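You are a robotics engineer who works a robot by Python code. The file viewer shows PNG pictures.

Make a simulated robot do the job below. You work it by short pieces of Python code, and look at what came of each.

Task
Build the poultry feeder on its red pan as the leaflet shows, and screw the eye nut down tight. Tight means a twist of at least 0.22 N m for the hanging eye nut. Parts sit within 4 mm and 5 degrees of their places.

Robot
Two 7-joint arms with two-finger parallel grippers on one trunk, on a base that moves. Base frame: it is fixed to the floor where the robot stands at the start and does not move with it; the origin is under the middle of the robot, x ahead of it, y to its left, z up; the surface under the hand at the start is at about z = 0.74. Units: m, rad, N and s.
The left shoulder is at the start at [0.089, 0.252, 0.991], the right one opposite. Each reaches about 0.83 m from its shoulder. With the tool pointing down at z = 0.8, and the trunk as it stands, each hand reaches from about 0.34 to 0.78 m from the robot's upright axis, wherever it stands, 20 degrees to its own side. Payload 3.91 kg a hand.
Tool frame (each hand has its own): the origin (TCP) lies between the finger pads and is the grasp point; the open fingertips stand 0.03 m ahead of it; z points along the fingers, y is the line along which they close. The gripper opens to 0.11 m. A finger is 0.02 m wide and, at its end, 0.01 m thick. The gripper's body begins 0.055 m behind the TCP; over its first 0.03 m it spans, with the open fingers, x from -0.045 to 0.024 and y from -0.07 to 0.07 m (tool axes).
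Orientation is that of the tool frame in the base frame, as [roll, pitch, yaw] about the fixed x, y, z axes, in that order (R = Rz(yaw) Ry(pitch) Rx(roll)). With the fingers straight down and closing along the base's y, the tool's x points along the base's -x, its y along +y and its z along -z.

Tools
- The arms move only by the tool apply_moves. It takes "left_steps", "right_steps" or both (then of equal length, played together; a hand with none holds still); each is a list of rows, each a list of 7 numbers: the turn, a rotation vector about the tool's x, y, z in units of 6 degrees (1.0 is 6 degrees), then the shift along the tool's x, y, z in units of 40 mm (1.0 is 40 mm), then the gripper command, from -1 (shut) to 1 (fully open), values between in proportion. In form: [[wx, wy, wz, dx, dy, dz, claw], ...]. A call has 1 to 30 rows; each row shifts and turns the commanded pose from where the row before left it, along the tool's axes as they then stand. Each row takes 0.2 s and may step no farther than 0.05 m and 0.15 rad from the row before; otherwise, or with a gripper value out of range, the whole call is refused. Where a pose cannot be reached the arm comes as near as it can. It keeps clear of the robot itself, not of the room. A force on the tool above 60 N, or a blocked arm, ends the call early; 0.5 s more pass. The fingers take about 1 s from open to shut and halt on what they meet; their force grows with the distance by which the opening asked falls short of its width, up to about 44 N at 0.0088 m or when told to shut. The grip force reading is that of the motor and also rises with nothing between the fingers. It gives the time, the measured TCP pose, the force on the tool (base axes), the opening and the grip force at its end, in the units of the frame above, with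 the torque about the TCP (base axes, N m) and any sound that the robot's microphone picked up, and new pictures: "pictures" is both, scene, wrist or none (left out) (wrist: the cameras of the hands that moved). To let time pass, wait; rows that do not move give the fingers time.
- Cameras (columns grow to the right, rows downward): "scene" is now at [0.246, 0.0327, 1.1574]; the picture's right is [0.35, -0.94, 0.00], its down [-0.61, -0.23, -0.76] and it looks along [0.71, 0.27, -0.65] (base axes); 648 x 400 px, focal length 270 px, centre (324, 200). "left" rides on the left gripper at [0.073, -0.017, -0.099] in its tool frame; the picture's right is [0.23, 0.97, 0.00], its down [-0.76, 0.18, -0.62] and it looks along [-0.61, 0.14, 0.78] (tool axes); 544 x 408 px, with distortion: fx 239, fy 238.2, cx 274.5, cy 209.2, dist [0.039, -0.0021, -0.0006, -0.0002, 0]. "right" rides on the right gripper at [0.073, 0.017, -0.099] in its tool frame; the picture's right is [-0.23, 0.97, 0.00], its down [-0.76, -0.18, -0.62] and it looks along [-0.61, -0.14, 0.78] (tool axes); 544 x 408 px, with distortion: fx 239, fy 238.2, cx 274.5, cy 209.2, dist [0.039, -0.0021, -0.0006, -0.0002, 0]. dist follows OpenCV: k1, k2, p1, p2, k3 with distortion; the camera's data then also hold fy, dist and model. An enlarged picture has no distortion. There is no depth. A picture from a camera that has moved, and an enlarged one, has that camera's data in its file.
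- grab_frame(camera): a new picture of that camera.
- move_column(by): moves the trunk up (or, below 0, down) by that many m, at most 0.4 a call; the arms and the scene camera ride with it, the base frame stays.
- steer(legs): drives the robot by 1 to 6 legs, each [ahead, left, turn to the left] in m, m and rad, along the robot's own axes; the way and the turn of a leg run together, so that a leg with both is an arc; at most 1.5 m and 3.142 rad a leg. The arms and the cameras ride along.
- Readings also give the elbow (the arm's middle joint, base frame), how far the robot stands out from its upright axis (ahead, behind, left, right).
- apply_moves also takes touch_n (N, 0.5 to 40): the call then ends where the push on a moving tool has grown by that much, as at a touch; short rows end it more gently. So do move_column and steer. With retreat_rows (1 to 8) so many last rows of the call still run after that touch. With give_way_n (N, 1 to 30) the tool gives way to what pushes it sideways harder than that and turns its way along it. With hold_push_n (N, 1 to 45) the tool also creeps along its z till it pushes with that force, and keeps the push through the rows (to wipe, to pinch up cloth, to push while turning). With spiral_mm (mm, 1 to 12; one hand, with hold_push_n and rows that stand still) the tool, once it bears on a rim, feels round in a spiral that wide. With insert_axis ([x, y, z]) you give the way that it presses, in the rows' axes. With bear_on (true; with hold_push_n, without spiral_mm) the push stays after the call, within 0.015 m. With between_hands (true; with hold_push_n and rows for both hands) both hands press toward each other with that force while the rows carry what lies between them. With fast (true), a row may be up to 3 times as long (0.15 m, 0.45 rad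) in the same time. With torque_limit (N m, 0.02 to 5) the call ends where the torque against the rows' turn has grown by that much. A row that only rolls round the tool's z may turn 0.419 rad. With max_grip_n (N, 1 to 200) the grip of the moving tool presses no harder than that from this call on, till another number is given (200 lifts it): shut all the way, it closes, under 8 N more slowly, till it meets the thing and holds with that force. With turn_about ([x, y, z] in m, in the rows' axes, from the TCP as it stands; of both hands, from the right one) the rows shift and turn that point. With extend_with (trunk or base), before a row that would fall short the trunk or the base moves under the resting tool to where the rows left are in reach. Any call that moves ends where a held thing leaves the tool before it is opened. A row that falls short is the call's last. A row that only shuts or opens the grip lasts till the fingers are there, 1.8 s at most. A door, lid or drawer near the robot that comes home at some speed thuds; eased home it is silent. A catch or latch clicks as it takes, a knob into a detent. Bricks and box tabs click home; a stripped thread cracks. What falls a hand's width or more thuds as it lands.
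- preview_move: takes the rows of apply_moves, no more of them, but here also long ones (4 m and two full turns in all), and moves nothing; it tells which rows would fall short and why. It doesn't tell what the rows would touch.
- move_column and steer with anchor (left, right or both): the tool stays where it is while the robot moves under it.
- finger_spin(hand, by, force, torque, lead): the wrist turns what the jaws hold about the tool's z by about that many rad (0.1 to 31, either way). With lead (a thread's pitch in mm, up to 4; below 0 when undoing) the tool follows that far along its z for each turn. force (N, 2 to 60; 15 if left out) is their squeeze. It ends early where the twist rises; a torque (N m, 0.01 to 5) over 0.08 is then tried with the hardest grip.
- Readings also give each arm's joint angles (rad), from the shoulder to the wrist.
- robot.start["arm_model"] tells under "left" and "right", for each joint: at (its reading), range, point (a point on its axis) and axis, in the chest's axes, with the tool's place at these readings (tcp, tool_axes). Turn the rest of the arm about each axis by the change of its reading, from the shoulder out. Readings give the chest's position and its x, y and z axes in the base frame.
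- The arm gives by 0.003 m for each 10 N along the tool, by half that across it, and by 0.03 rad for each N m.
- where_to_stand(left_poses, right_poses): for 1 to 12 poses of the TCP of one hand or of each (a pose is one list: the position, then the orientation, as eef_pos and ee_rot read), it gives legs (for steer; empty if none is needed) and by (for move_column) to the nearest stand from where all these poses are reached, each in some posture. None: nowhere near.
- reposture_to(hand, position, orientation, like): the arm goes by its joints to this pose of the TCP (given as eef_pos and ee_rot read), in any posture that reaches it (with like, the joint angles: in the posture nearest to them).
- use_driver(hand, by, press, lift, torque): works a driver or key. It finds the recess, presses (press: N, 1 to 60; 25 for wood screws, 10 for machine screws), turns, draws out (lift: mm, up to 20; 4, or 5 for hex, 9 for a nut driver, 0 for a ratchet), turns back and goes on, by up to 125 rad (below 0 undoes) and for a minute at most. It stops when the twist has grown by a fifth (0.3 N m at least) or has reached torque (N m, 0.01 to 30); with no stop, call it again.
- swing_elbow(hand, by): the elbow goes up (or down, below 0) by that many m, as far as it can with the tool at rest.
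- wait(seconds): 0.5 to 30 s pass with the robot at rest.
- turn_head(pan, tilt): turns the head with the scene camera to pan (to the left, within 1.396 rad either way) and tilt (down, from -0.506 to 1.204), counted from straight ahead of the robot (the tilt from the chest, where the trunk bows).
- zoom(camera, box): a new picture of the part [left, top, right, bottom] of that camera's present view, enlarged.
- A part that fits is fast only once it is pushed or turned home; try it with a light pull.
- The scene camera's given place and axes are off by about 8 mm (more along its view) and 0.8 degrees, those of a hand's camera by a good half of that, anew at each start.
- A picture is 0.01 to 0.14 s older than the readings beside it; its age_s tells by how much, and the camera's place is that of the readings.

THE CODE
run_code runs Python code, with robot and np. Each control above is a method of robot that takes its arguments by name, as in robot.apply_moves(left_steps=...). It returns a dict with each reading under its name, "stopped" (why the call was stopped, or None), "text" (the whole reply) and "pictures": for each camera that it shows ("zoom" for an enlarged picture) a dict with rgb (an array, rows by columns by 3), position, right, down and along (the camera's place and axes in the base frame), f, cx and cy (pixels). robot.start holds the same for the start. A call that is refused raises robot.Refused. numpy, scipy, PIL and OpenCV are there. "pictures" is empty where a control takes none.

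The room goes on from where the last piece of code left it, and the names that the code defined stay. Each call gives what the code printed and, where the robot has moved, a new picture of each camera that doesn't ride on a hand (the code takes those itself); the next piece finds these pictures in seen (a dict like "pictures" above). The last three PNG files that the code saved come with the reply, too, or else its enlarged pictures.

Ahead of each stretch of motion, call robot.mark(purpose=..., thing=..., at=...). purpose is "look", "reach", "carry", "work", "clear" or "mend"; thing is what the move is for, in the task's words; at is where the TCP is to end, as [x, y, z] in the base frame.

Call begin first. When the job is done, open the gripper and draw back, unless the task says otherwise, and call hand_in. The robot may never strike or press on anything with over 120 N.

Request:
begin()

```text
The code runs in /workdir/runs/start0.
t: 0.0
left_eef_pos: [0.4148, 0.4104, 1.0193]
left_ee_rot: [3.141, -0.001, -3.14]
left_force: [-0.1, 0.2, -0.6]
left_ft_torque: [0.0, 0.02, -0.02]
left_grip_width: 0.11
left_grip_force: 0.1
left_joint angles: [0.45, 2.03, 0.557, 1.895, 2.115, -1.728, 0.541]
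left_elbow: [0.1441, 0.5411, 1.1458]
right_eef_pos: [0.4331, -0.0037, 1.0242]
right_ee_rot: [3.141, -0.001, 3.141]
right_force: [0.1, 0.1, -0.1]
right_ft_torque: [0.01, -0.02, -0.01]
right_grip_width: 0.1102
right_grip_force: 0.0
right_joint angles: [2.419, 0.159, -1.134, 1.651, -1.295, 2.011, -1.539]
right_elbow: [0.4119, -0.277, 1.076]
trunk travel left (down, up): [-0.25, 0.264]
robot x, y, heading: [-0.0014, 0.0007, 0.0]
stands out: [0.496, 0.321, 0.622, 0.344]
chest position: [0.0739, -0.0, 1.0024]
chest axes: [[0.8068, 0.0, -0.5908], [0.0, 1.0, 0.0], [0.5908, 0.0, 0.8068]]
head pan, tilt: [0.36, 0.703]
at 0 s; pictures: scene
```

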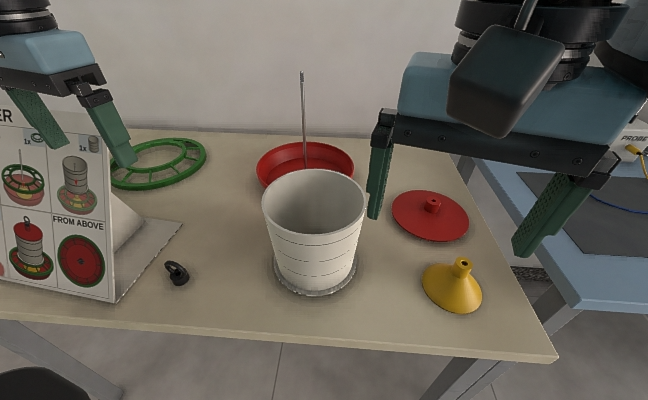

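```python
from PIL import Image
import json
def save(p,name):
    Image.fromarray(p['rgb']).save(name)
print({k:(v if k not in('pictures',) else list(v.keys())) for k,v in robot.start.items()})
z=robot.zoom(camera='scene',box=[0,90,140,310]); save(z['pictures']['zoom'],'z1.png')
l=robot.grab_frame(camera='left'); save(l['pictures']['left'],'l.png')
r=robot.grab_frame(camera='right'); save(r['pictures']['right'],'r.png')
print({k:v for k,v in l['pictures']['left'].items() if k!='rgb'})
print({k:v for k,v in z['pictures']['zoom'].items() if k!='rgb'}, z['pictures']['zoom']['rgb'].shape)
```

```text
{'stopped': None, 'text': 't: 0.0\nleft_eef_pos: [0.4148, 0.4104, 1.0193]\nleft_ee_rot: [3.141, -0.001, -3.14]\nleft_force: [-0.1, 0.2, -0.6]\nleft_ft_torque: [0.0, 0.02, -0.02]\nleft_grip_width: 0.11\nleft_grip_force: 0.1\nleft_joint angles: [0.45, 2.03, 0.557, 1.895, 2.115, -1.728, 0.541]\nleft_elbow: [0.1441, 0.5411, 1.1458]\nright_eef_pos: [0.4331, -0.0037, 1.0242]\nright_ee_rot: [3.141, -0.001, 3.141]\nright_force: [0.1, 0.1, -0.1]\nright_ft_torque: [0.01, -0.02, -0.01]\nright_grip_width: 0.1102\nright_grip_force: 0.0\nright_joint angles: [2.419, 0.159, -1.134, 1.651, -1.295, 2.011, -1.539]\nright_elbow: [0.4119, -0.277, 1.076]\ntrunk travel left (down, up): [-0.25, 0.264]\nrobot x, y, heading: [-0.0014, 0.0007, 0.0]\nstands out: [0.496, 0.321, 0.622, 0.344]\nchest position: [0.0739, -0.0, 1.0024]\nchest axes: [[0.8068, 0.0, -0.5908], [0.0, 1.0, 0.0], [0.5908, 0.0, 0.8068]]\nhead pan, tilt: [0.36, 0.703]', 't': 0.0, 'left_eef_pos': [0.4148, 0.4104, 1.0193], 'left_ee_rot': [3.141, -0.001, -3.14], 'left_force': [-0.1, 0.2, -0.6], 'left_ft_torque': [0.0, 0.02, -0.02], 'left_grip_width': 0.11, 'left_grip_force': 0.1, 'left_joint angles': [0.45, 2.03, 0.557, 1.895, 2.115, -1.728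, 0.541], 'left_elbow': [0.1441, 0.5411, 1.1458], 'right_eef_pos': [0.4331, -0.0037, 1.0242], 'right_ee_rot': [3.141, -0.001, 3.141], 'right_force': [0.1, 0.1, -0.1], 'right_ft_torque': [0.01, -0.02, -0.01], 'right_grip_width': 0.1102, 'right_grip_force': 0.0, 'right_joint angles': [2.419, 0.159, -1.134, 1.651, -1.295, 2.011, -1.539], 'right_elbow': [0.4119, -0.277, 1.076], 'trunk travel left (down, up)': [-0.25, 0.264], 'robot x, y, heading': [-0.0014, 0.0007, 0.0], 'stands out': [0.496, 0.321, 0.622, 0.344], 'chest position': [0.0739, -0.0, 1.0024], 'chest axes': [[0.8068, 0.0, -0.5908], [0.0, 1.0, 0.0], [0.5908, 0.0, 0.8068]], 'head pan, tilt': [0.36, 0.703], 'pictures': ['scene', 'right', 'left'], 'arm_model': {'left': {'at': [0.44977, 2.02964, 0.55676, 1.89508, 2.11604, -1.72823, 0.5407], 'range': [[-1.15192, 2.96706], [-0.40143, 2.56563], [-2.56563, 2.56563], [0.03491, 2.51327], [-2.86234, 2.86234], [-2.00713, 2.00713], [-3.00197, 3.00197]], 'point': [[0.02, 0.182, 0.0], [0.02, 0.252, 0.0], [0.0008, 0.3415, 0.0398], [-0.0273, 0.5433, 0.1566], [0.0306, 0.5167, 0.2372], [0.154, 0.4107, 0.3682], [0.1865, 0.4107, 0.3239]], 'axis': [[0.0, -1.0, 0.0], [0.9005, 0.0, 0.4348], [0.1926, -0.8965, -0.3989], [0.8068, 0.3761, -0.4557], [-0.5908, 0.5076, -0.6271], [-0.4145, -0.8578, -0.3038], [-0.591, 0.0, 0.8067]], 'slides': [False, False, False, False, False, False, False], 'tcp': [0.2663, 0.4107, 0.215], 'tool_axes': [[-0.8067, -0.001, -0.591], [-0.0008, 1.0, -0.0005], [0.591, 0.0, -0.8067]]}, 'right': {'at': [2.41972, 0.15882, -1.13411, 1.65126, -1.29434, 2.00992, -1.53938], 'range': [[-1.15192, 2.96706], [-0.40143, 2.56563], [-2.56563, 2.56563], [0.03491, 2.51327], [-2.86234, 2.86234], [-2.00713, 2.00713], [-3.00197, 3.00197]], 'point': [[0.02, -0.182, 0.0], [0.02, -0.252, 0.0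], [0.0851, -0.2678, 0.074], [0.2304, -0.2778, 0.2583], [0.2224, -0.1914, 0.3134], [0.1651, -0.0025, 0.3816], [0.1976, -0.0025, 0.3372]], 'axis': [[0.0, -1.0, 0.0], [0.7506, 0.0, -0.6607], [0.6524, -0.1581, 0.7412], [-0.7244, -0.4177, 0.5485], [-0.2745, 0.9046, 0.3262], [-0.8061, -0.0316, -0.5909], [0.5912, 0.0002, -0.8066]], 'slides': [False, False, False, False, False, False, False], 'tcp': [0.2774, -0.0024, 0.2283], 'tool_axes': [[-0.8066, -0.0001, -0.5912], [-0.0003, 1.0, 0.0001], [0.5912, 0.0002, -0.8066]]}}}
{'position': array([0.3427, 0.394 , 1.1186]), 'right': array([-2.293e-01,  9.733e-01,  7.000e-04]), 'down': array([0.7604, 0.1787, 0.6244]), 'along': array([ 0.6077,  0.1437, -0.7811]), 'f': 239.0, 'cx': 274.5, 'cy': 209.2, 'fy': 238.2, 'dist': array([ 0.039 , -0.0021, -0.0006, -0.0002,  0.    ]), 'model': 'radial', 'age_s': 0.039}
{'position': array([0.246 , 0.0327, 1.1574]), 'right': array([ 0.3522, -0.9359,  0.    ]), 'down': array([-0.6056, -0.2279, -0.7624]), 'along': array([ 0.7135,  0.2685, -0.6471]), 'f': 490.2, 'cx': 589.1, 'cy': 200.0, 'age_s': 0.046} (400, 648, 3)
at 0 s; pictures: z1.png, l.png, r.png
```

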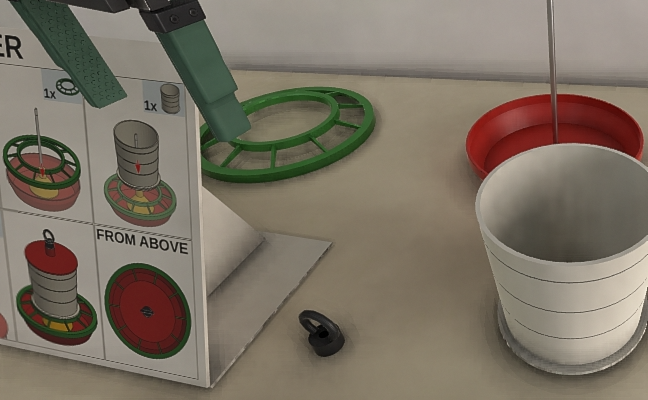

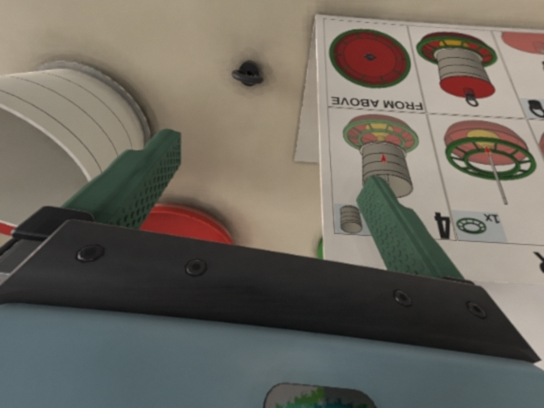

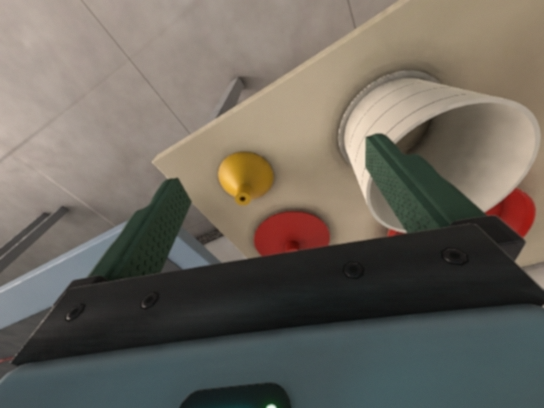

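```python
S0=robot.start['pictures']['scene']
L0=l['pictures']['left']; R0=r['pictures']['right']
# keep enlarged views from this head pose first
Z0={}
for n,b in dict(pan=[240,60,390,200],hop=[235,160,395,305],lid=[380,175,480,250],cone=[405,245,505,320],nut=[150,250,210,295],ring=[95,125,220,200]).items():
    Z0[n]=robot.zoom(camera='scene',box=b)['pictures']['zoom']; save(Z0[n],'z0_%s.png'%n)
robot.mark(purpose='look',thing='leaflet',at=[0.4148,0.4104,1.0193])
o=robot.turn_head(pan=0.95,tilt=0.65)
print(o['text'])
S1=o['pictures']['scene']
```

```text
t: 1.4
left_eef_pos: [0.4148, 0.4104, 1.0193]
left_ee_rot: [3.141, -0.001, -3.14]
left_force: [0.1, 0.4, 0.0]
left_ft_torque: [0.0, -0.02, -0.02]
left_grip_width: 0.11
left_grip_force: 0.0
left_joint angles: [0.45, 2.03, 0.557, 1.895, 2.115, -1.728, 0.541]
left_elbow: [0.1441, 0.5411, 1.1458]
right_eef_pos: [0.4331, -0.0037, 1.0242]
right_ee_rot: [3.141, -0.001, 3.141]
right_force: [-1.2, 0.2, -0.6]
right_ft_torque: [0.02, -0.01, 0.01]
right_grip_width: 0.1102
right_grip_force: 0.1
right_joint angles: [2.419, 0.159, -1.134, 1.651, -1.295, 2.011, -1.539]
right_elbow: [0.4119, -0.277, 1.076]
trunk travel left (down, up): [-0.25, 0.264]
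robot x, y, heading: [-0.0014, 0.0007, 0.0]
stands out: [0.496, 0.321, 0.622, 0.344]
chest position: [0.0739, -0.0, 1.0024]
chest axes: [[0.8068, 0.0, -0.5908], [0.0, 1.0, 0.0], [0.5908, 0.0, 0.8068]]
head pan, tilt: [0.948, 0.651]
at 1 s; pictures: scene, z0_cone.png, z0_nut.png, z0_ring.png
```

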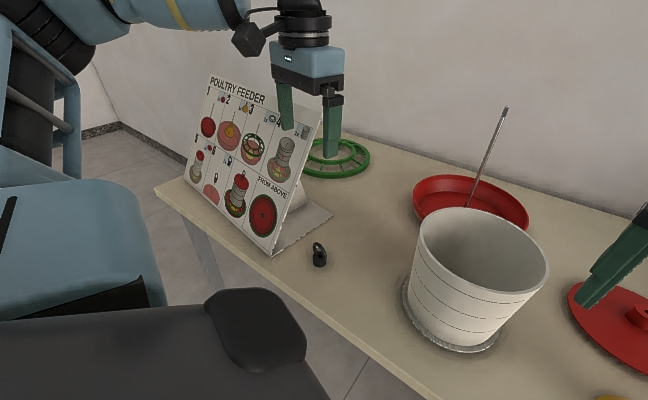

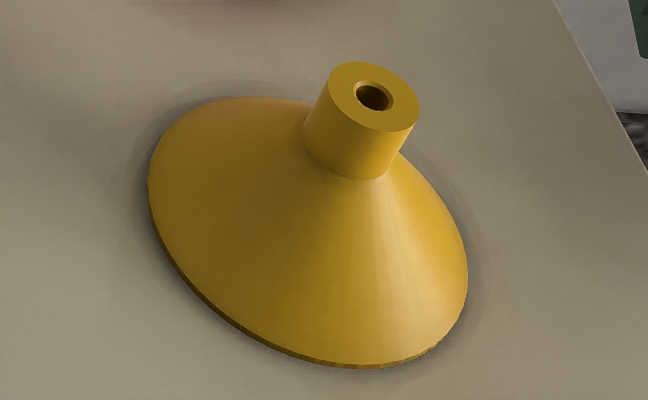

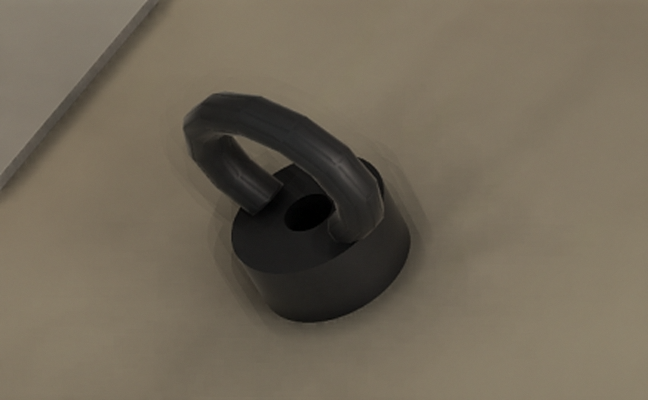

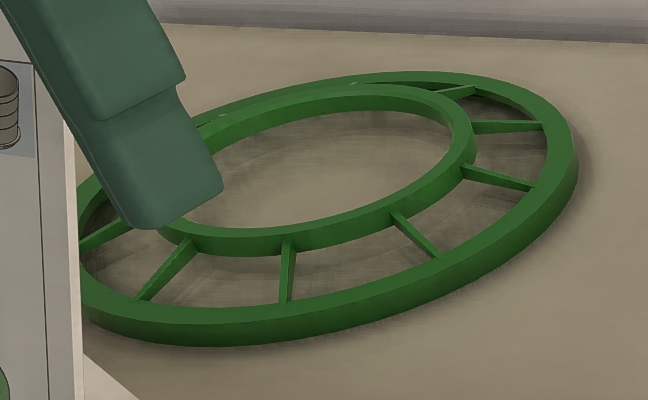

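```python
import cv2
def zm(cam,box,name=None):
    p=robot.zoom(camera=cam,box=box)['pictures']['zoom']
    if name: save(p,name)
    return p
# rectify leaflet from a mosaic of zooms
pts=np.float32([[210,75],[322,112],[272,257],[185,180]])
big=np.zeros((400*6,648*6,3),np.uint8)
for y0 in (65,130,195):
    for x0 in (175,250):
        p=zm('scene',[x0,y0,x0+108,y0+66.67])
        s=p['f']/270
        ox=324-p['cx']/s; oy=200-p['cy']/s
        M=np.float32([[6/s,0,ox*6],[0,6/s,oy*6]])
        w=cv2.warpAffine(p['rgb'],M,(648*6,400*6))
        m=cv2.warpAffine(np.ones((400,648),np.uint8),M,(648*6,400*6),flags=cv2.INTER_NEAREST)
        m=cv2.erode(m,np.ones((5,5),np.uint8))
        big[m>0]=w[m>0]
H=cv2.getPerspectiveTransform(pts*6,np.float32([[40,40],[1560,40],[1560,1100],[40,1100]]))
out=cv2.warpPerspective(big,H,(1600,1140),flags=cv2.INTER_CUBIC)
Image.fromarray(out).save('leaf.png')
Image.fromarray(big[400:1600,1050:2050]).save('leaf2.png')
```

```text
at 1 s; pictures: leaf.png, leaf2.png
```

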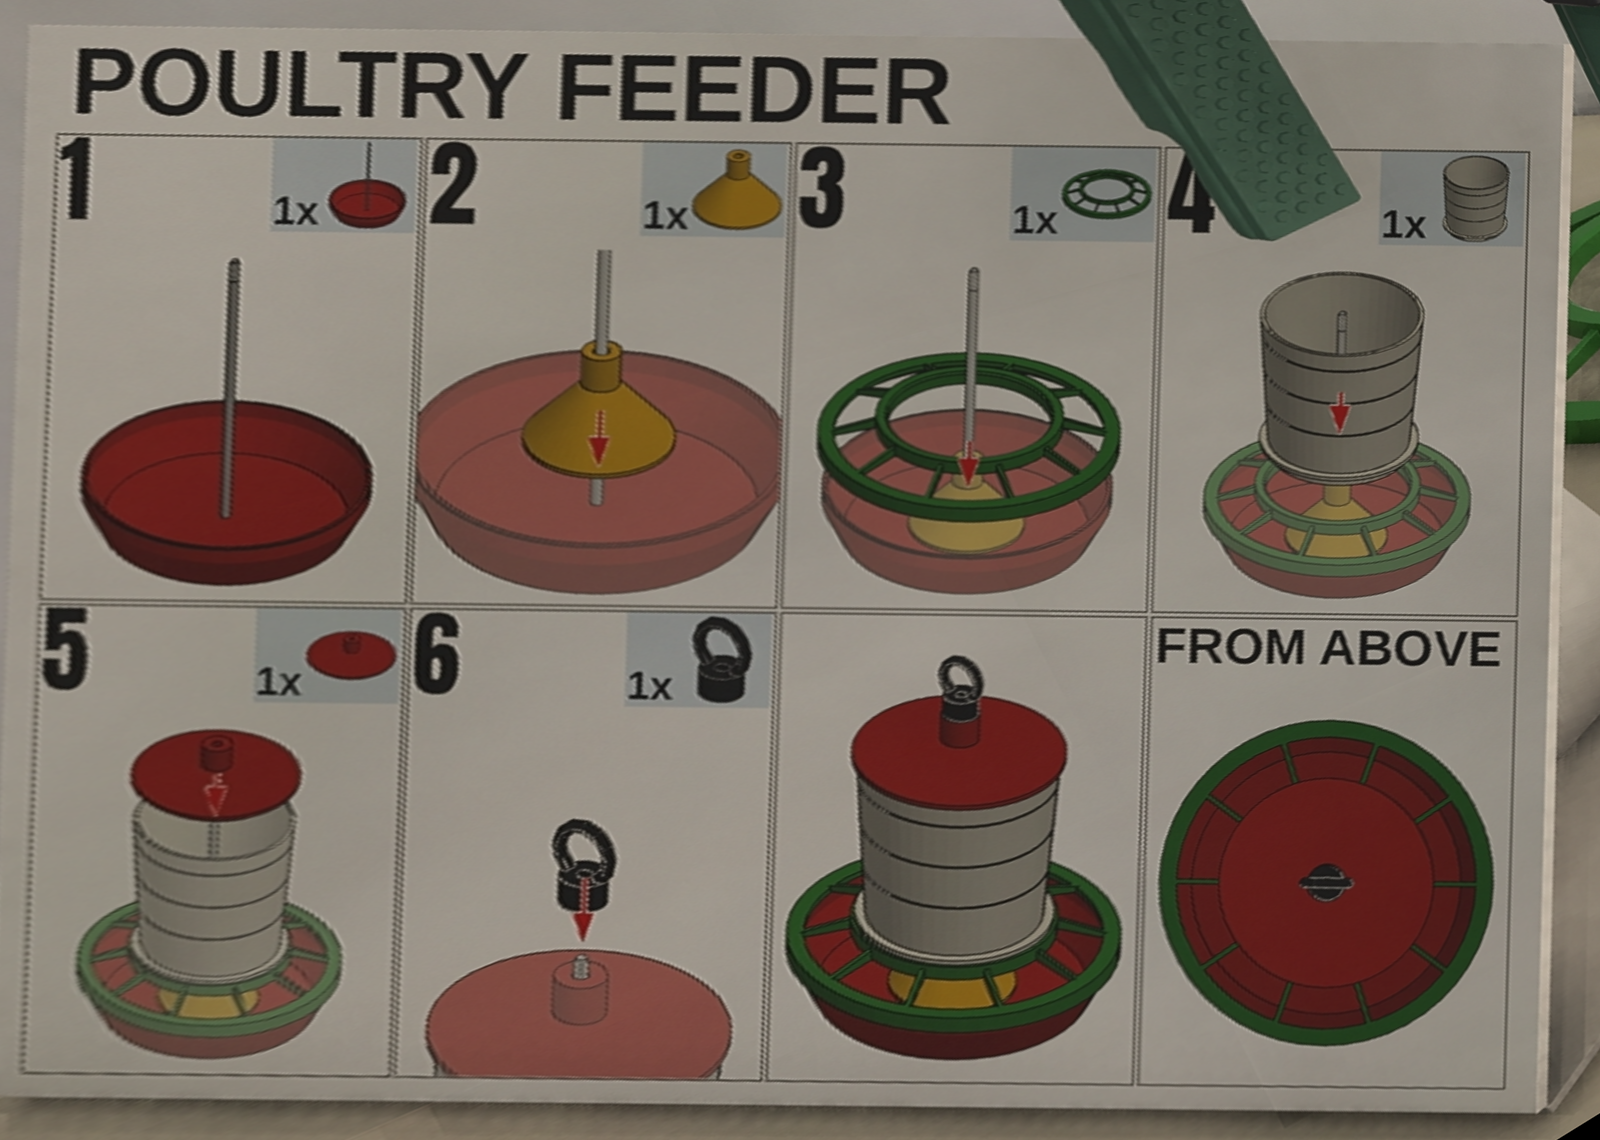

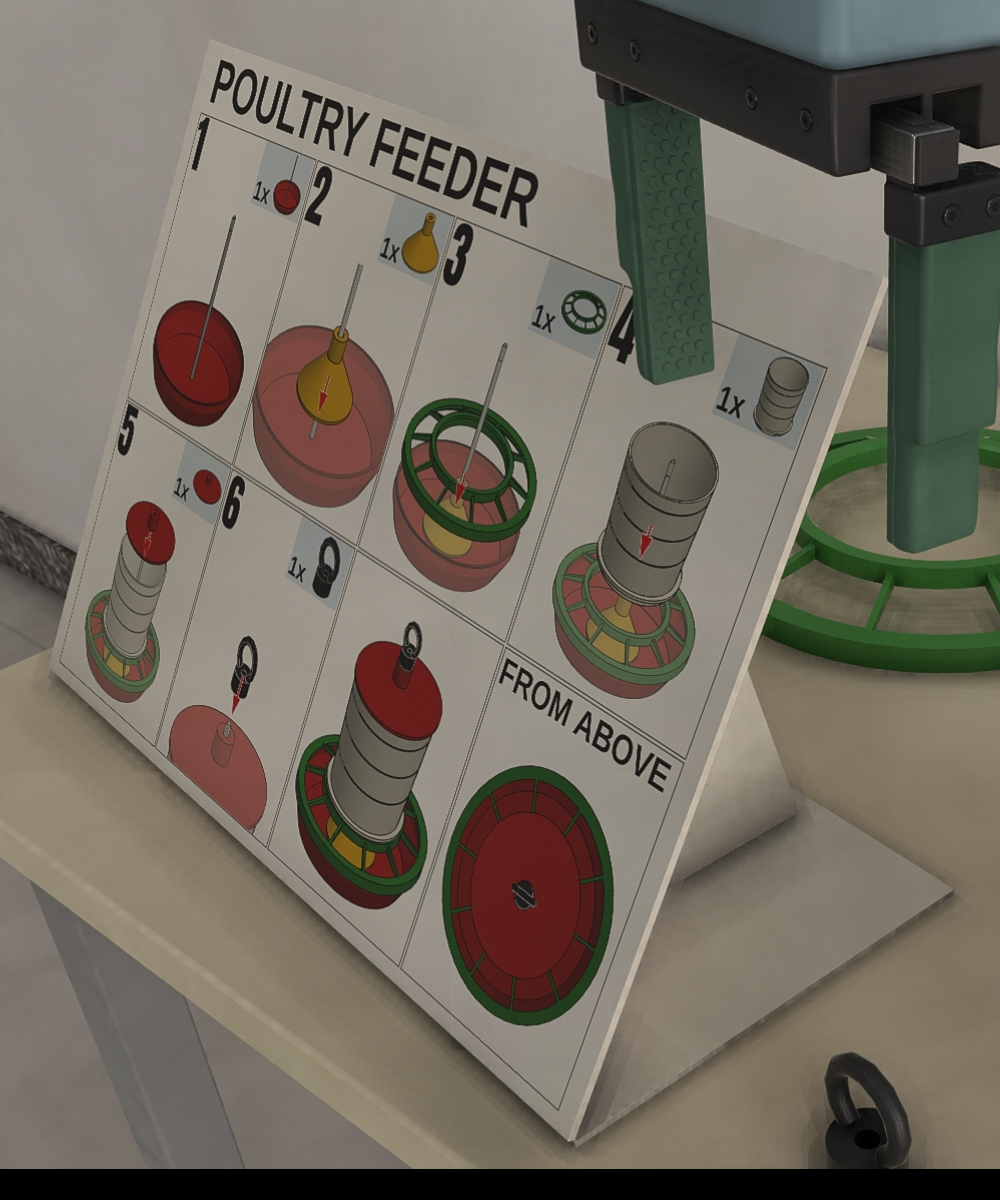

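```python
def up(p,name,s=2):
    Image.fromarray(cv2.resize(p['rgb'],None,fx=s,fy=s,interpolation=cv2.INTER_CUBIC)).save(name)
up(Z0['pan'],'a.png');up(Z0['hop'],'b.png');up(Z0['lid'],'c.png')
print({k:v for k,v in S1.items() if k!='rgb'})
print({k:v for k,v in S0.items() if k!='rgb'})
```

```text
{'position': array([0.2146, 0.0772, 1.1624]), 'right': array([ 0.8122, -0.5834,  0.    ]), 'down': array([-0.3533, -0.4918, -0.7958]), 'along': array([ 0.4643,  0.6463, -0.6056]), 'f': 269.6, 'cx': 324.0, 'cy': 200.0, 'age_s': 0.034}
{'position': array([0.246 , 0.0327, 1.1574]), 'right': array([ 0.3522, -0.9359,  0.    ]), 'down': array([-0.6056, -0.2279, -0.7624]), 'along': array([ 0.7135,  0.2685, -0.6471]), 'f': 269.6, 'cx': 324.0, 'cy': 200.0, 'age_s': 0.046}
at 1 s; pictures: a.png, b.png, c.png
```

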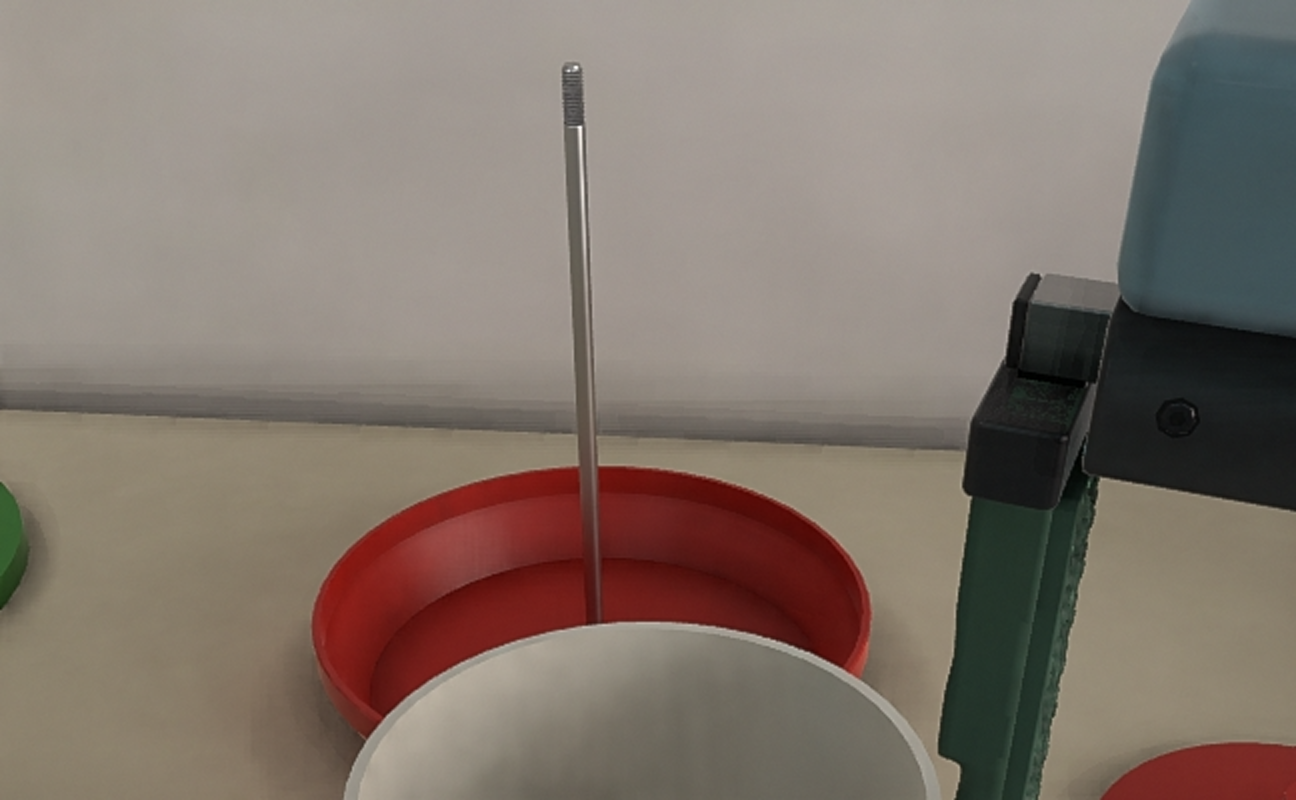

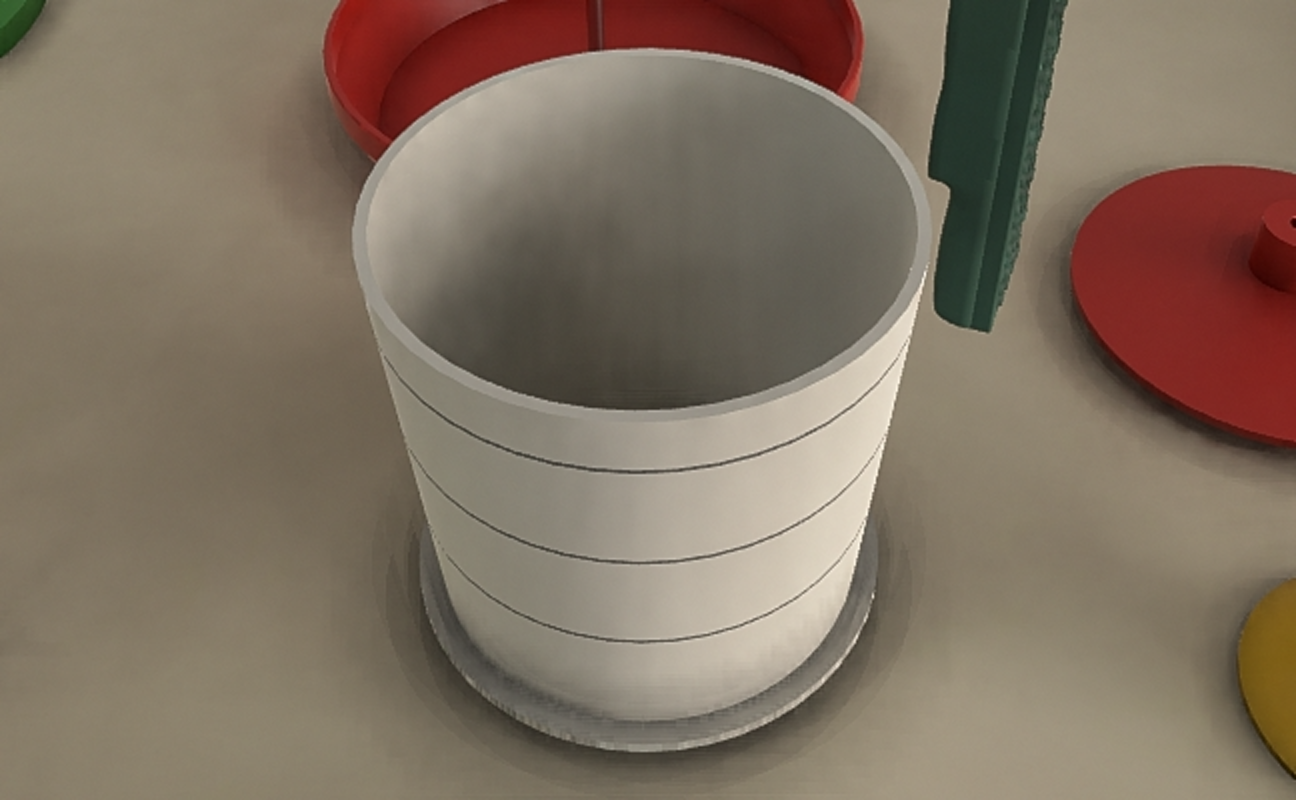

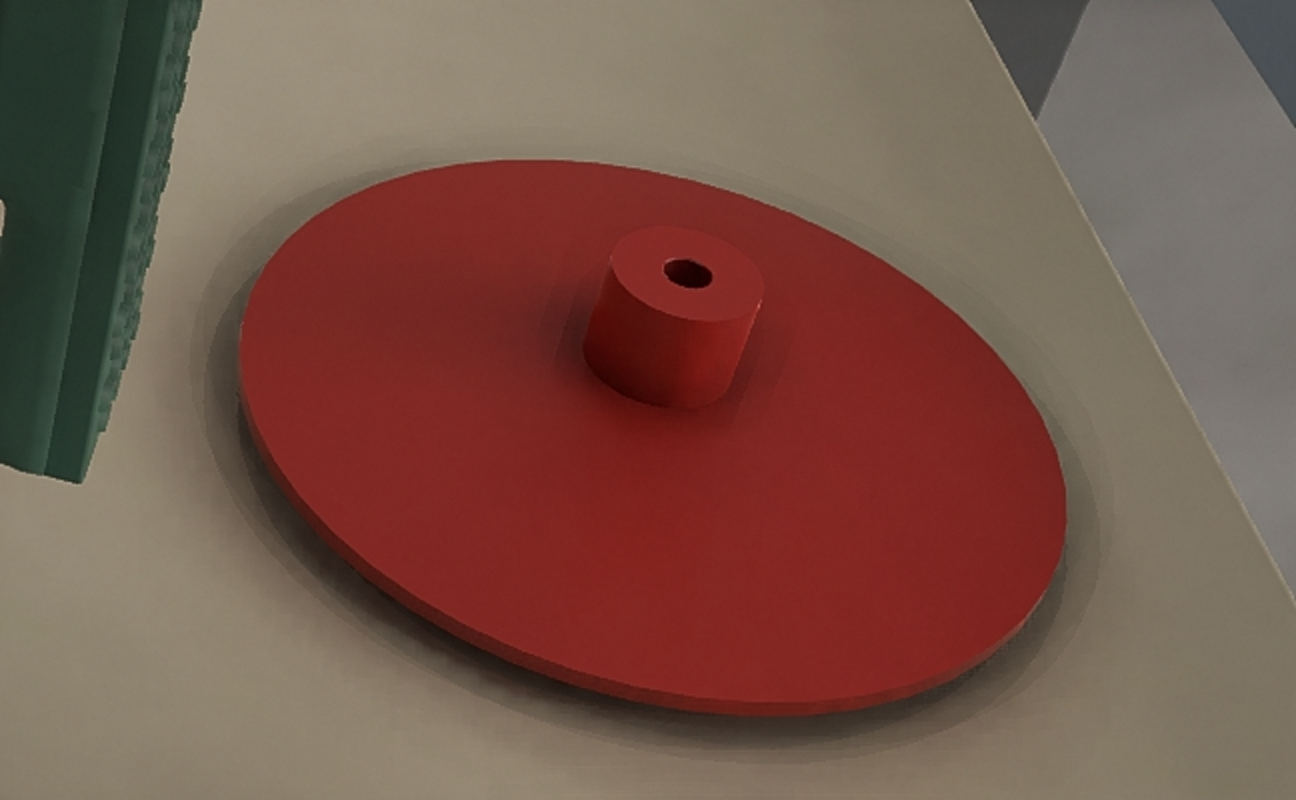

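```python
def ray(p,u,v):
    if 'dist' in p and p.get('dist') is not None:
        K=np.array([[p['f'],0,p['cx']],[0,p['fy'],p['cy']],[0,0,1]])
        x,y=cv2.undistortPoints(np.array([[[u,v]]],float),K,np.array(p['dist']))[0,0]
    else:
        x,y=(u-p['cx'])/p['f'],(v-p['cy'])/p.get('fy',p['f'])
    d=x*np.array(p['right'])+y*np.array(p['down'])+np.array(p['along'])
    return np.array(p['position']),d/np.linalg.norm(d)
def onz(p,u,v,z):
    o,d=ray(p,u,v); return o+d*(z-o[2])/d[2]
def tri(*obs):
    A=np.zeros((3,3));b=np.zeros(3);rs=[]
    for p,u,v in obs:
        o,d=ray(p,u,v);M=np.eye(3)-np.outer(d,d);A+=M;b+=M@o;rs.append((o,M))
    X=np.linalg.solve(A,b)
    return X,[np.linalg.norm(M@(X-o)) for o,M in rs]
ZR={};ZL={};Z1={}
ZR['cone']=zm('right',[200,135,300,210]);ZR['lid']=zm('right',[240,195,340,270]);ZR['hop']=zm('right',[325,55,544,245])
for k in ZR: up(ZR[k],'zr_%s.png'%k); print({a:v for a,v in ZR[k].items() if a!='rgb'},ZR[k]['rgb'].shape)
```

```text
{'position': array([0.3587, 0.0154, 1.1215]), 'right': array([2.280e-01, 9.737e-01, 5.000e-04]), 'down': array([ 0.7616, -0.1787,  0.6229]), 'along': array([ 0.6066, -0.1417, -0.7823]), 'f': 1304.2, 'cx': 404.9, 'cy': 404.8, 'age_s': 0.02} (410, 544, 3)
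{'position': array([0.3587, 0.0154, 1.1215]), 'right': array([2.280e-01, 9.737e-01, 5.000e-04]), 'down': array([ 0.7616, -0.1787,  0.6229]), 'along': array([ 0.6066, -0.1417, -0.7823]), 'f': 1302.4, 'cx': 187.8, 'cy': 77.7, 'age_s': 0.02} (410, 544, 3)
{'position': array([0.3587, 0.0154, 1.1215]), 'right': array([2.280e-01, 9.737e-01, 5.000e-04]), 'down': array([ 0.7616, -0.1787,  0.6229]), 'along': array([ 0.6066, -0.1417, -0.7823]), 'f': 521.2, 'cx': -50.3, 'cy': 331.4, 'age_s': 0.02} (410, 544, 3)
at 1 s; pictures: zr_cone.png, zr_lid.png, zr_hop.png
```

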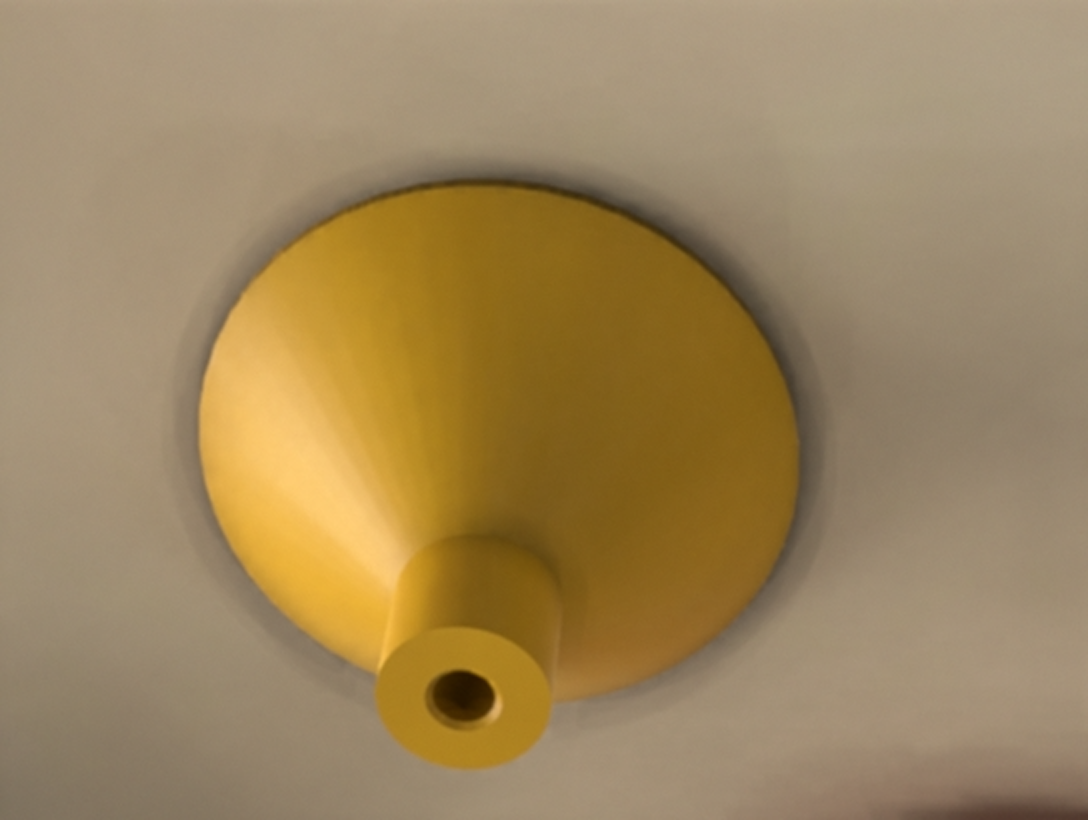

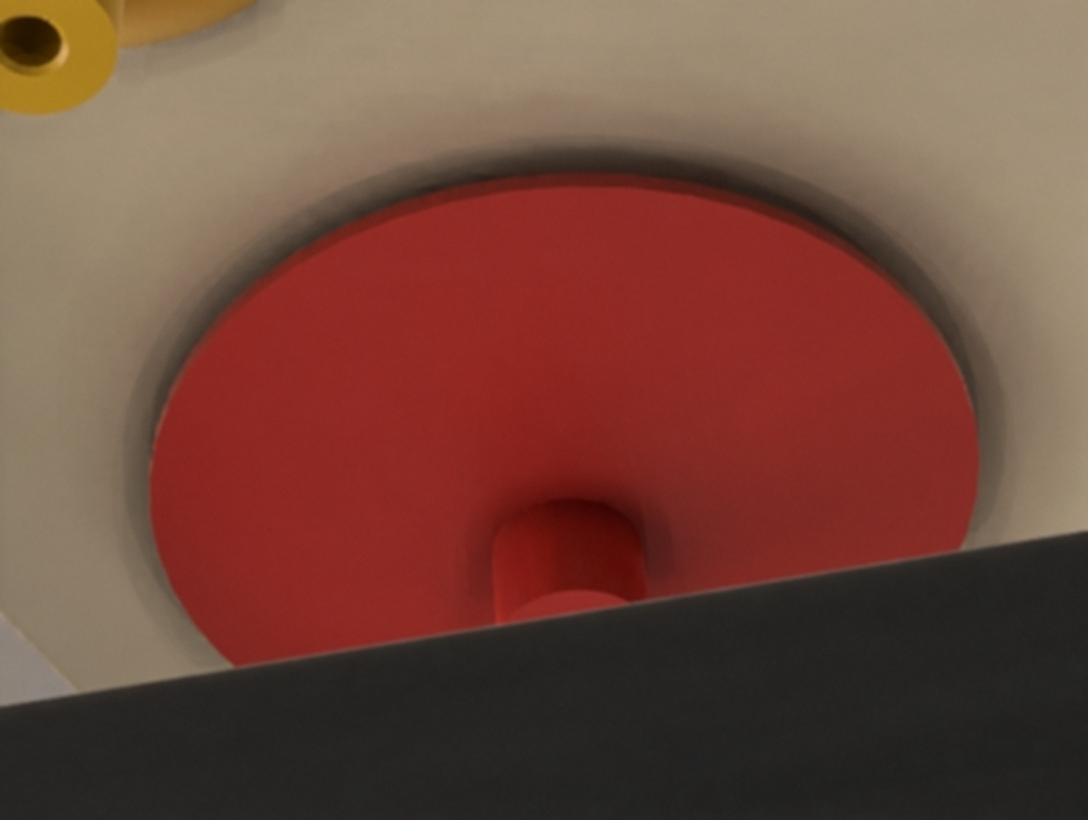

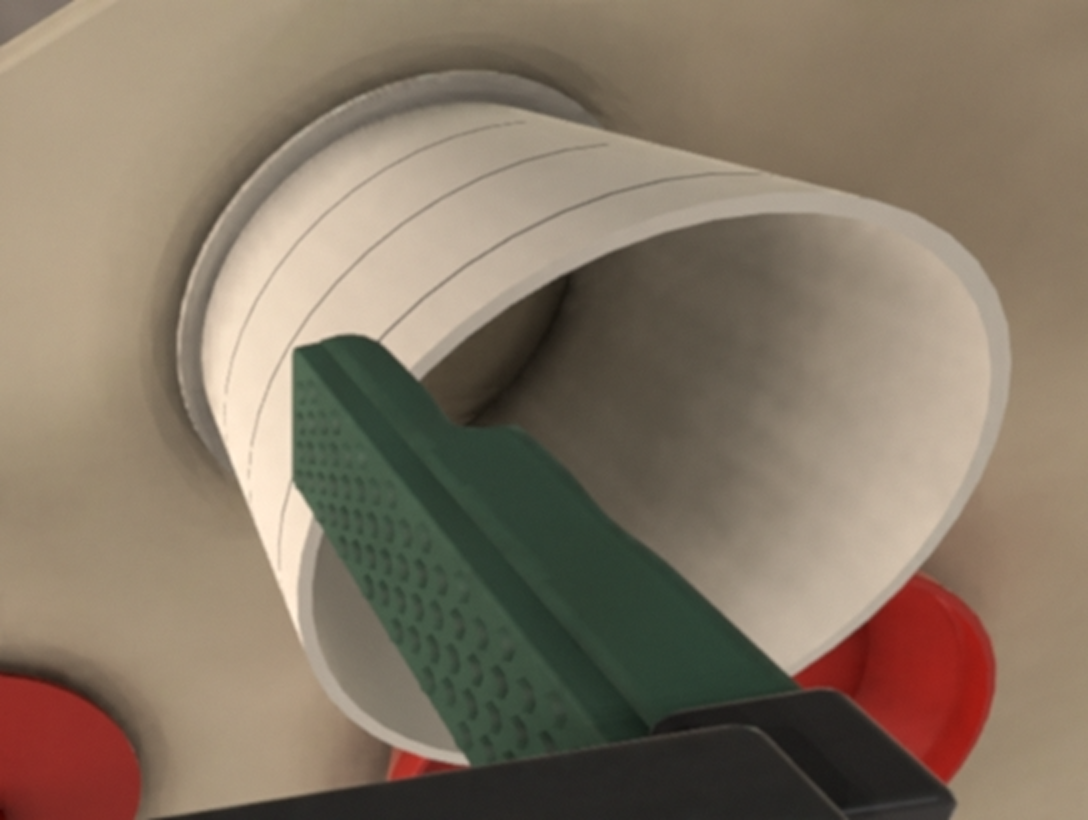

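```python
ZL['nut']=zm('left',[205,40,295,108]);up(ZL['nut'],'zl_nut.png')
Z1['rod']=zm('scene',[390,95,570,245]);up(Z1['rod'],'z1_rod.png')
Z1['ring']=zm('scene',[280,120,388,187]);up(Z1['ring'],'z1_ring.png')
Z1['nut']=zm('scene',[266,220,374,287])
Z1['hop']=zm('scene',[370,195,590,360])
```

```text
at 1 s; pictures: zl_nut.png, z1_rod.png, z1_ring.png
```

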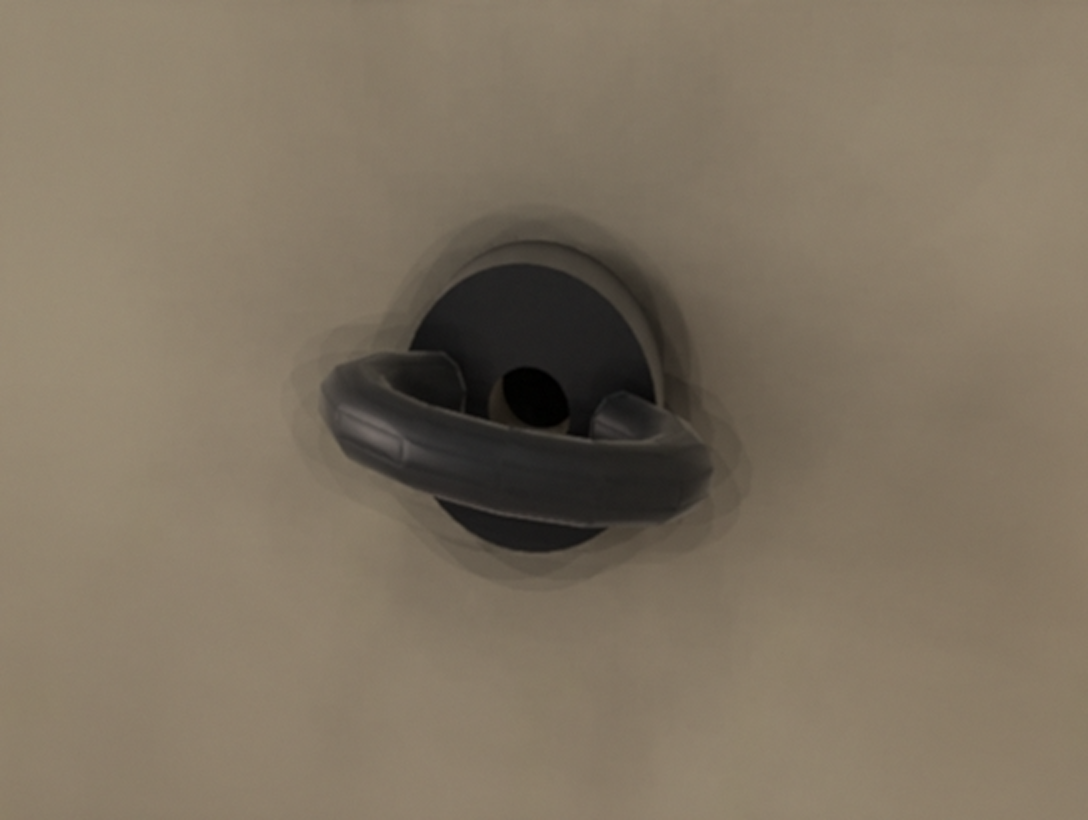

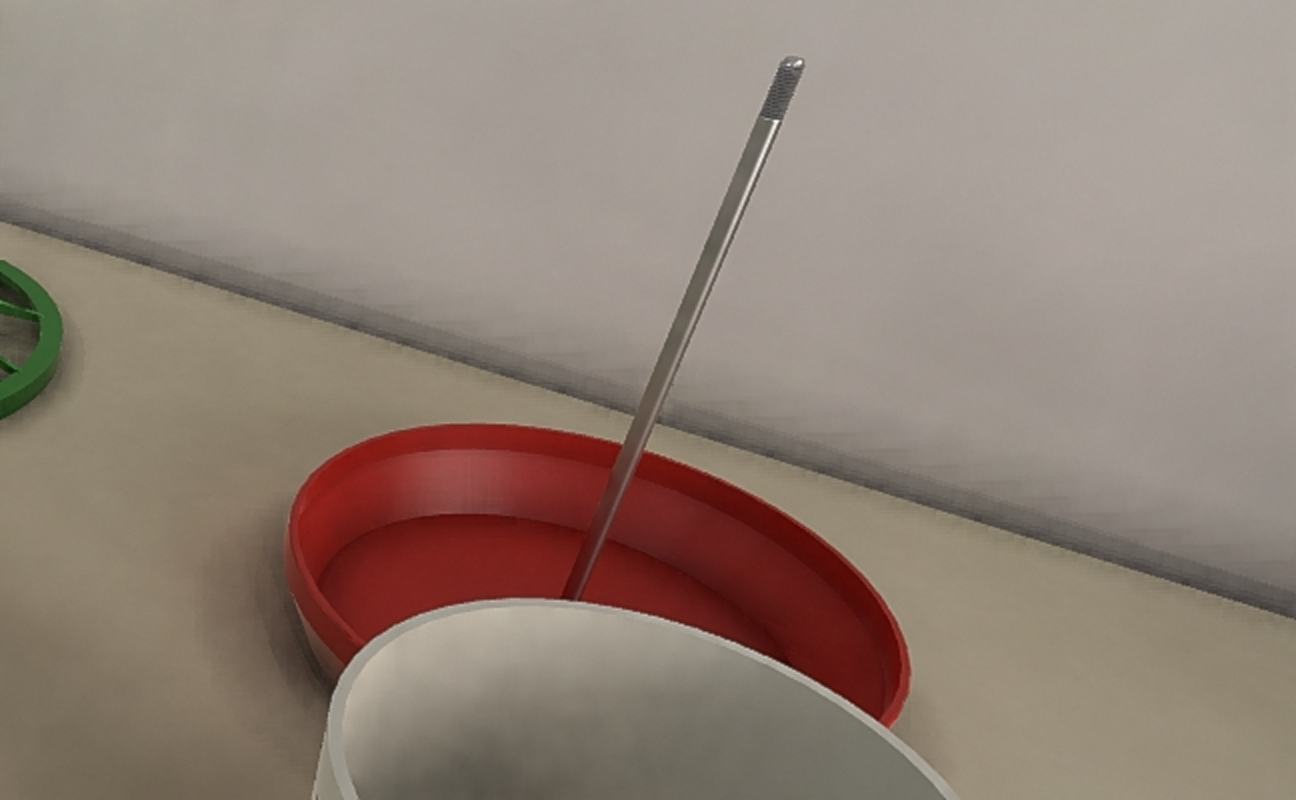

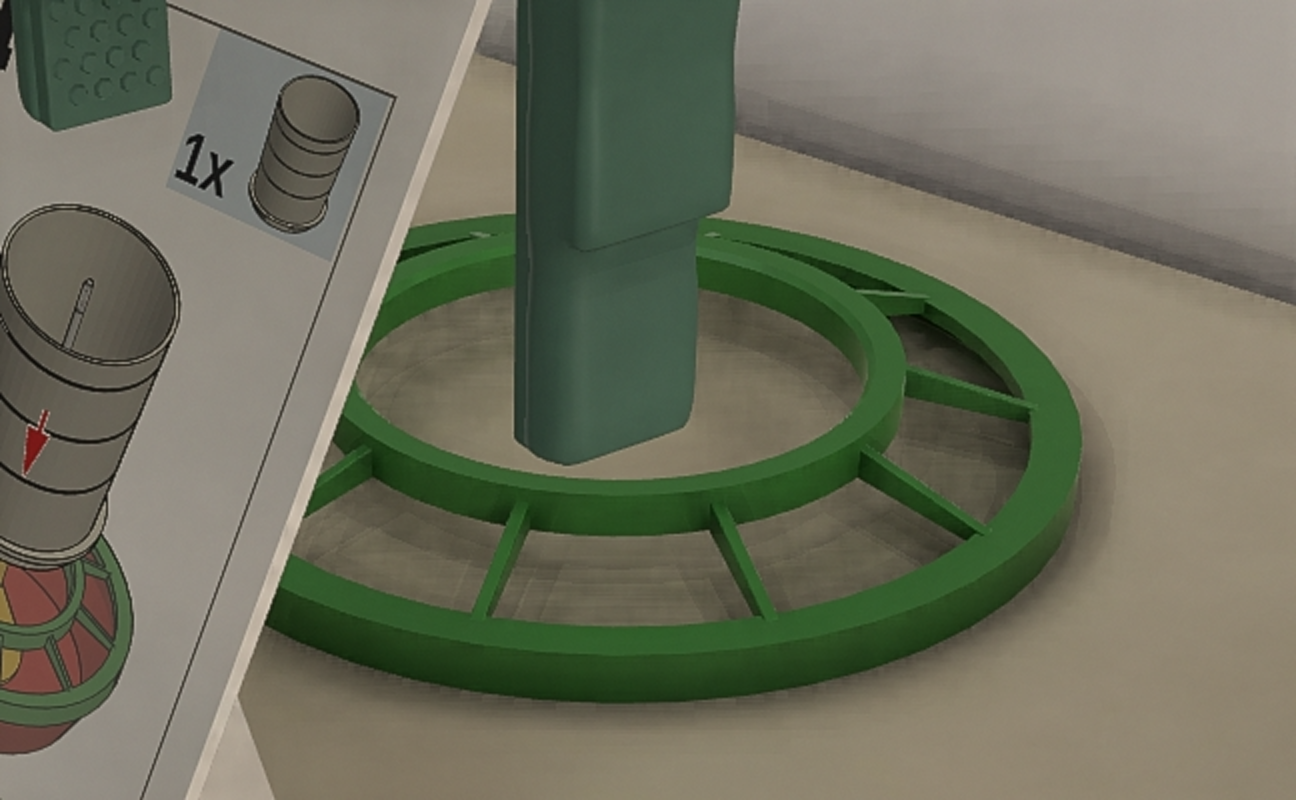

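```python
from scipy.optimize import least_squares
from scipy.spatial.transform import Rotation as Rot
print('cone top',tri((Z0['cone'],373,96),(ZR['cone'],464/2,698/2)))
print('rod tip',tri((Z0['pan'],571/2,63/2),(Z1['rod'],793/2,58/2)))
print('rod thr',tri((Z0['pan'],574/2,125/2),(Z1['rod'],770/2,119/2)))
print('nut hole',tri((Z0['nut'],310,213),(ZL['nut'],530/2,408/2)))
def circ(p,pts,z,s=2):
    P=np.array([onz(p,u/s,v/s,z)[:2] for u,v in pts])
    r=least_squares(lambda q:np.hypot(*(P-q[:2]).T)-q[2],[*P.mean(0),0.05])
    return r.x.round(4),np.abs(r.fun).max().round(4)
cb0=[(148,185),(165,135),(200,103),(240,96),(190,283),(250,335),(350,368),(420,358),(460,310),(468,270),(455,215)]
cbr=[(199,420),(240,298),(340,212),(480,179),(620,210),(740,305),(799,450),(770,583),(680,668),(580,699),(330,655),(240,560)]
for z in (0.73,0.74,0.75): print(z,circ(Z0['cone'],cb0,z,1),circ(ZR['cone'],cbr,z))
ht0=[(353,240),(400,133),(500,72),(645,47),(790,75),(890,140),(931,235),(880,340),(770,400),(645,422),(500,398),(400,338)]
htr=[(420,358),(560,262),(700,204),(800,191),(900,208),(980,265),(1010,365),(985,480),(900,595),(800,673),(420,757),(340,712),(298,610)]
for z in (0.88,0.89,0.90,0.91,0.92): print(z,circ(Z0['hop'],ht0,z),circ(ZR['hop'],htr,z))
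hb0=[(420,570),(440,640),(520,718),(645,752),(770,722),(850,650),(877,570)]
hbr=[(177,350),(200,255),(270,160),(370,92),(460,69),(540,83),(590,112),(195,430)]
for z in (0.74,0.75,0.76): print(z,circ(Z0['hop'],hb0,z),circ(ZR['hop'],hbr,z))
ld0=[(240,340),(290,232),(400,175),(530,159),(700,180),(860,243),(1000,355),(1067,510),(1020,628),(900,690),(780,702),(600,680),(430,607),(290,480)]
ldr=[(150,490),(190,355),(300,262),(440,203),(580,185),(730,203),(870,262),(955,360),(979,460),(200,632)]
for z in (0.74,0.75,0.76): print(z,circ(Z0['lid'],ld0,z),circ(ZR['lid'],ldr,z))
pn0=[(312,625),(350,552),(450,490),(600,465),(750,492),(840,552),(872,620)]
pn1=[(288,525),(320,465),(400,430),(480,423),(600,438),(720,478),(830,550),(895,630),(910,680)]
for z in (0.77,0.78,0.79): print(z,circ(Z0['pan'],pn0,z),circ(Z1['rod'],pn1,z))
```

```text
cone top (array([ 0.57678804, -0.08817039,  0.79647135]), [np.float64(0.002042814420092639), np.float64(0.0020428144200925922)])
rod tip (array([0.81733288, 0.30008359, 0.99040736]), [np.float64(0.001309062457182398), np.float64(0.0013090624571823377)])
rod thr (array([0.81045215, 0.29691301, 0.97003358]), [np.float64(0.001352841005448336), np.float64(0.001352841005447807)])
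nut hole (array([0.41378377, 0.37366203, 0.74735667]), [np.float64(0.0031709931379691977), np.float64(0.0031709931379690936)])
0.73 (array([ 0.5749, -0.0855,  0.0505]), np.float64(0.0011)) (array([ 0.5753, -0.0901,  0.0523]), np.float64(0.0009))
0.74 (array([ 0.5672, -0.0827,  0.0494]), np.float64(0.001)) (array([ 0.5698, -0.0874,  0.0509]), np.float64(0.0009))
0.75 (array([ 0.5595, -0.0799,  0.0482]), np.float64(0.001)) (array([ 0.5642, -0.0847,  0.0496]), np.float64(0.0008))
0.88 (array([0.5517, 0.1652, 0.0832]), np.float64(0.0014)) (array([0.5484, 0.1729, 0.0871]), np.float64(0.0008))
0.89 (array([0.5407, 0.1604, 0.0802]), np.float64(0.0014)) (array([0.5405, 0.1664, 0.0835]), np.float64(0.0008))
0.9 (array([0.5297, 0.1556, 0.0772]), np.float64(0.0013)) (array([0.5327, 0.1599, 0.0799]), np.float64(0.0007))
0.91 (array([0.5187, 0.1509, 0.0742]), np.float64(0.0013)) (array([0.5248, 0.1534, 0.0763]), np.float64(0.0007))
0.92 (array([0.5077, 0.1461, 0.0712]), np.float64(0.0012)) (array([0.517 , 0.1468, 0.0727]), np.float64(0.0007))
0.74 (array([0.5396, 0.1606, 0.0783]), np.float64(0.0007)) (array([0.538 , 0.1635, 0.0809]), np.float64(0.0005))
0.75 (array([0.5326, 0.1575, 0.0765]), np.float64(0.0007)) (array([0.5333, 0.1596, 0.0788]), np.float64(0.0005))
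0.76 (array([0.5255, 0.1544, 0.0746]), np.float64(0.0006)) (array([0.5286, 0.1557, 0.0767]), np.float64(0.0004))
0.74 (array([ 0.7487, -0.0334,  0.0839]), np.float64(0.001)) (array([ 0.7549, -0.0368,  0.087 ]), np.float64(0.001))
0.75 (array([ 0.7367, -0.0318,  0.0819]), np.float64(0.0009)) (array([ 0.7445, -0.0355,  0.0847]), np.float64(0.001))
0.76 (array([ 0.7246, -0.0302,  0.0799]), np.float64(0.0009)) (array([ 0.7342, -0.0341,  0.0824]), np.float64(0.0009))
0.77 (array([0.7892, 0.2901, 0.1262]), np.float64(0.0023)) (array([0.7857, 0.2908, 0.1252]), np.float64(0.0021))
0.78 (array([0.7752, 0.2835, 0.123 ]), np.float64(0.0023)) (array([0.7711, 0.2854, 0.122 ]), np.float64(0.0021))
0.79 (array([0.7611, 0.2768, 0.1197]), np.float64(0.0022)) (array([0.7566, 0.2799, 0.1188]), np.float64(0.002))
at 1 s; pictures: none, as the robot has not moved
```

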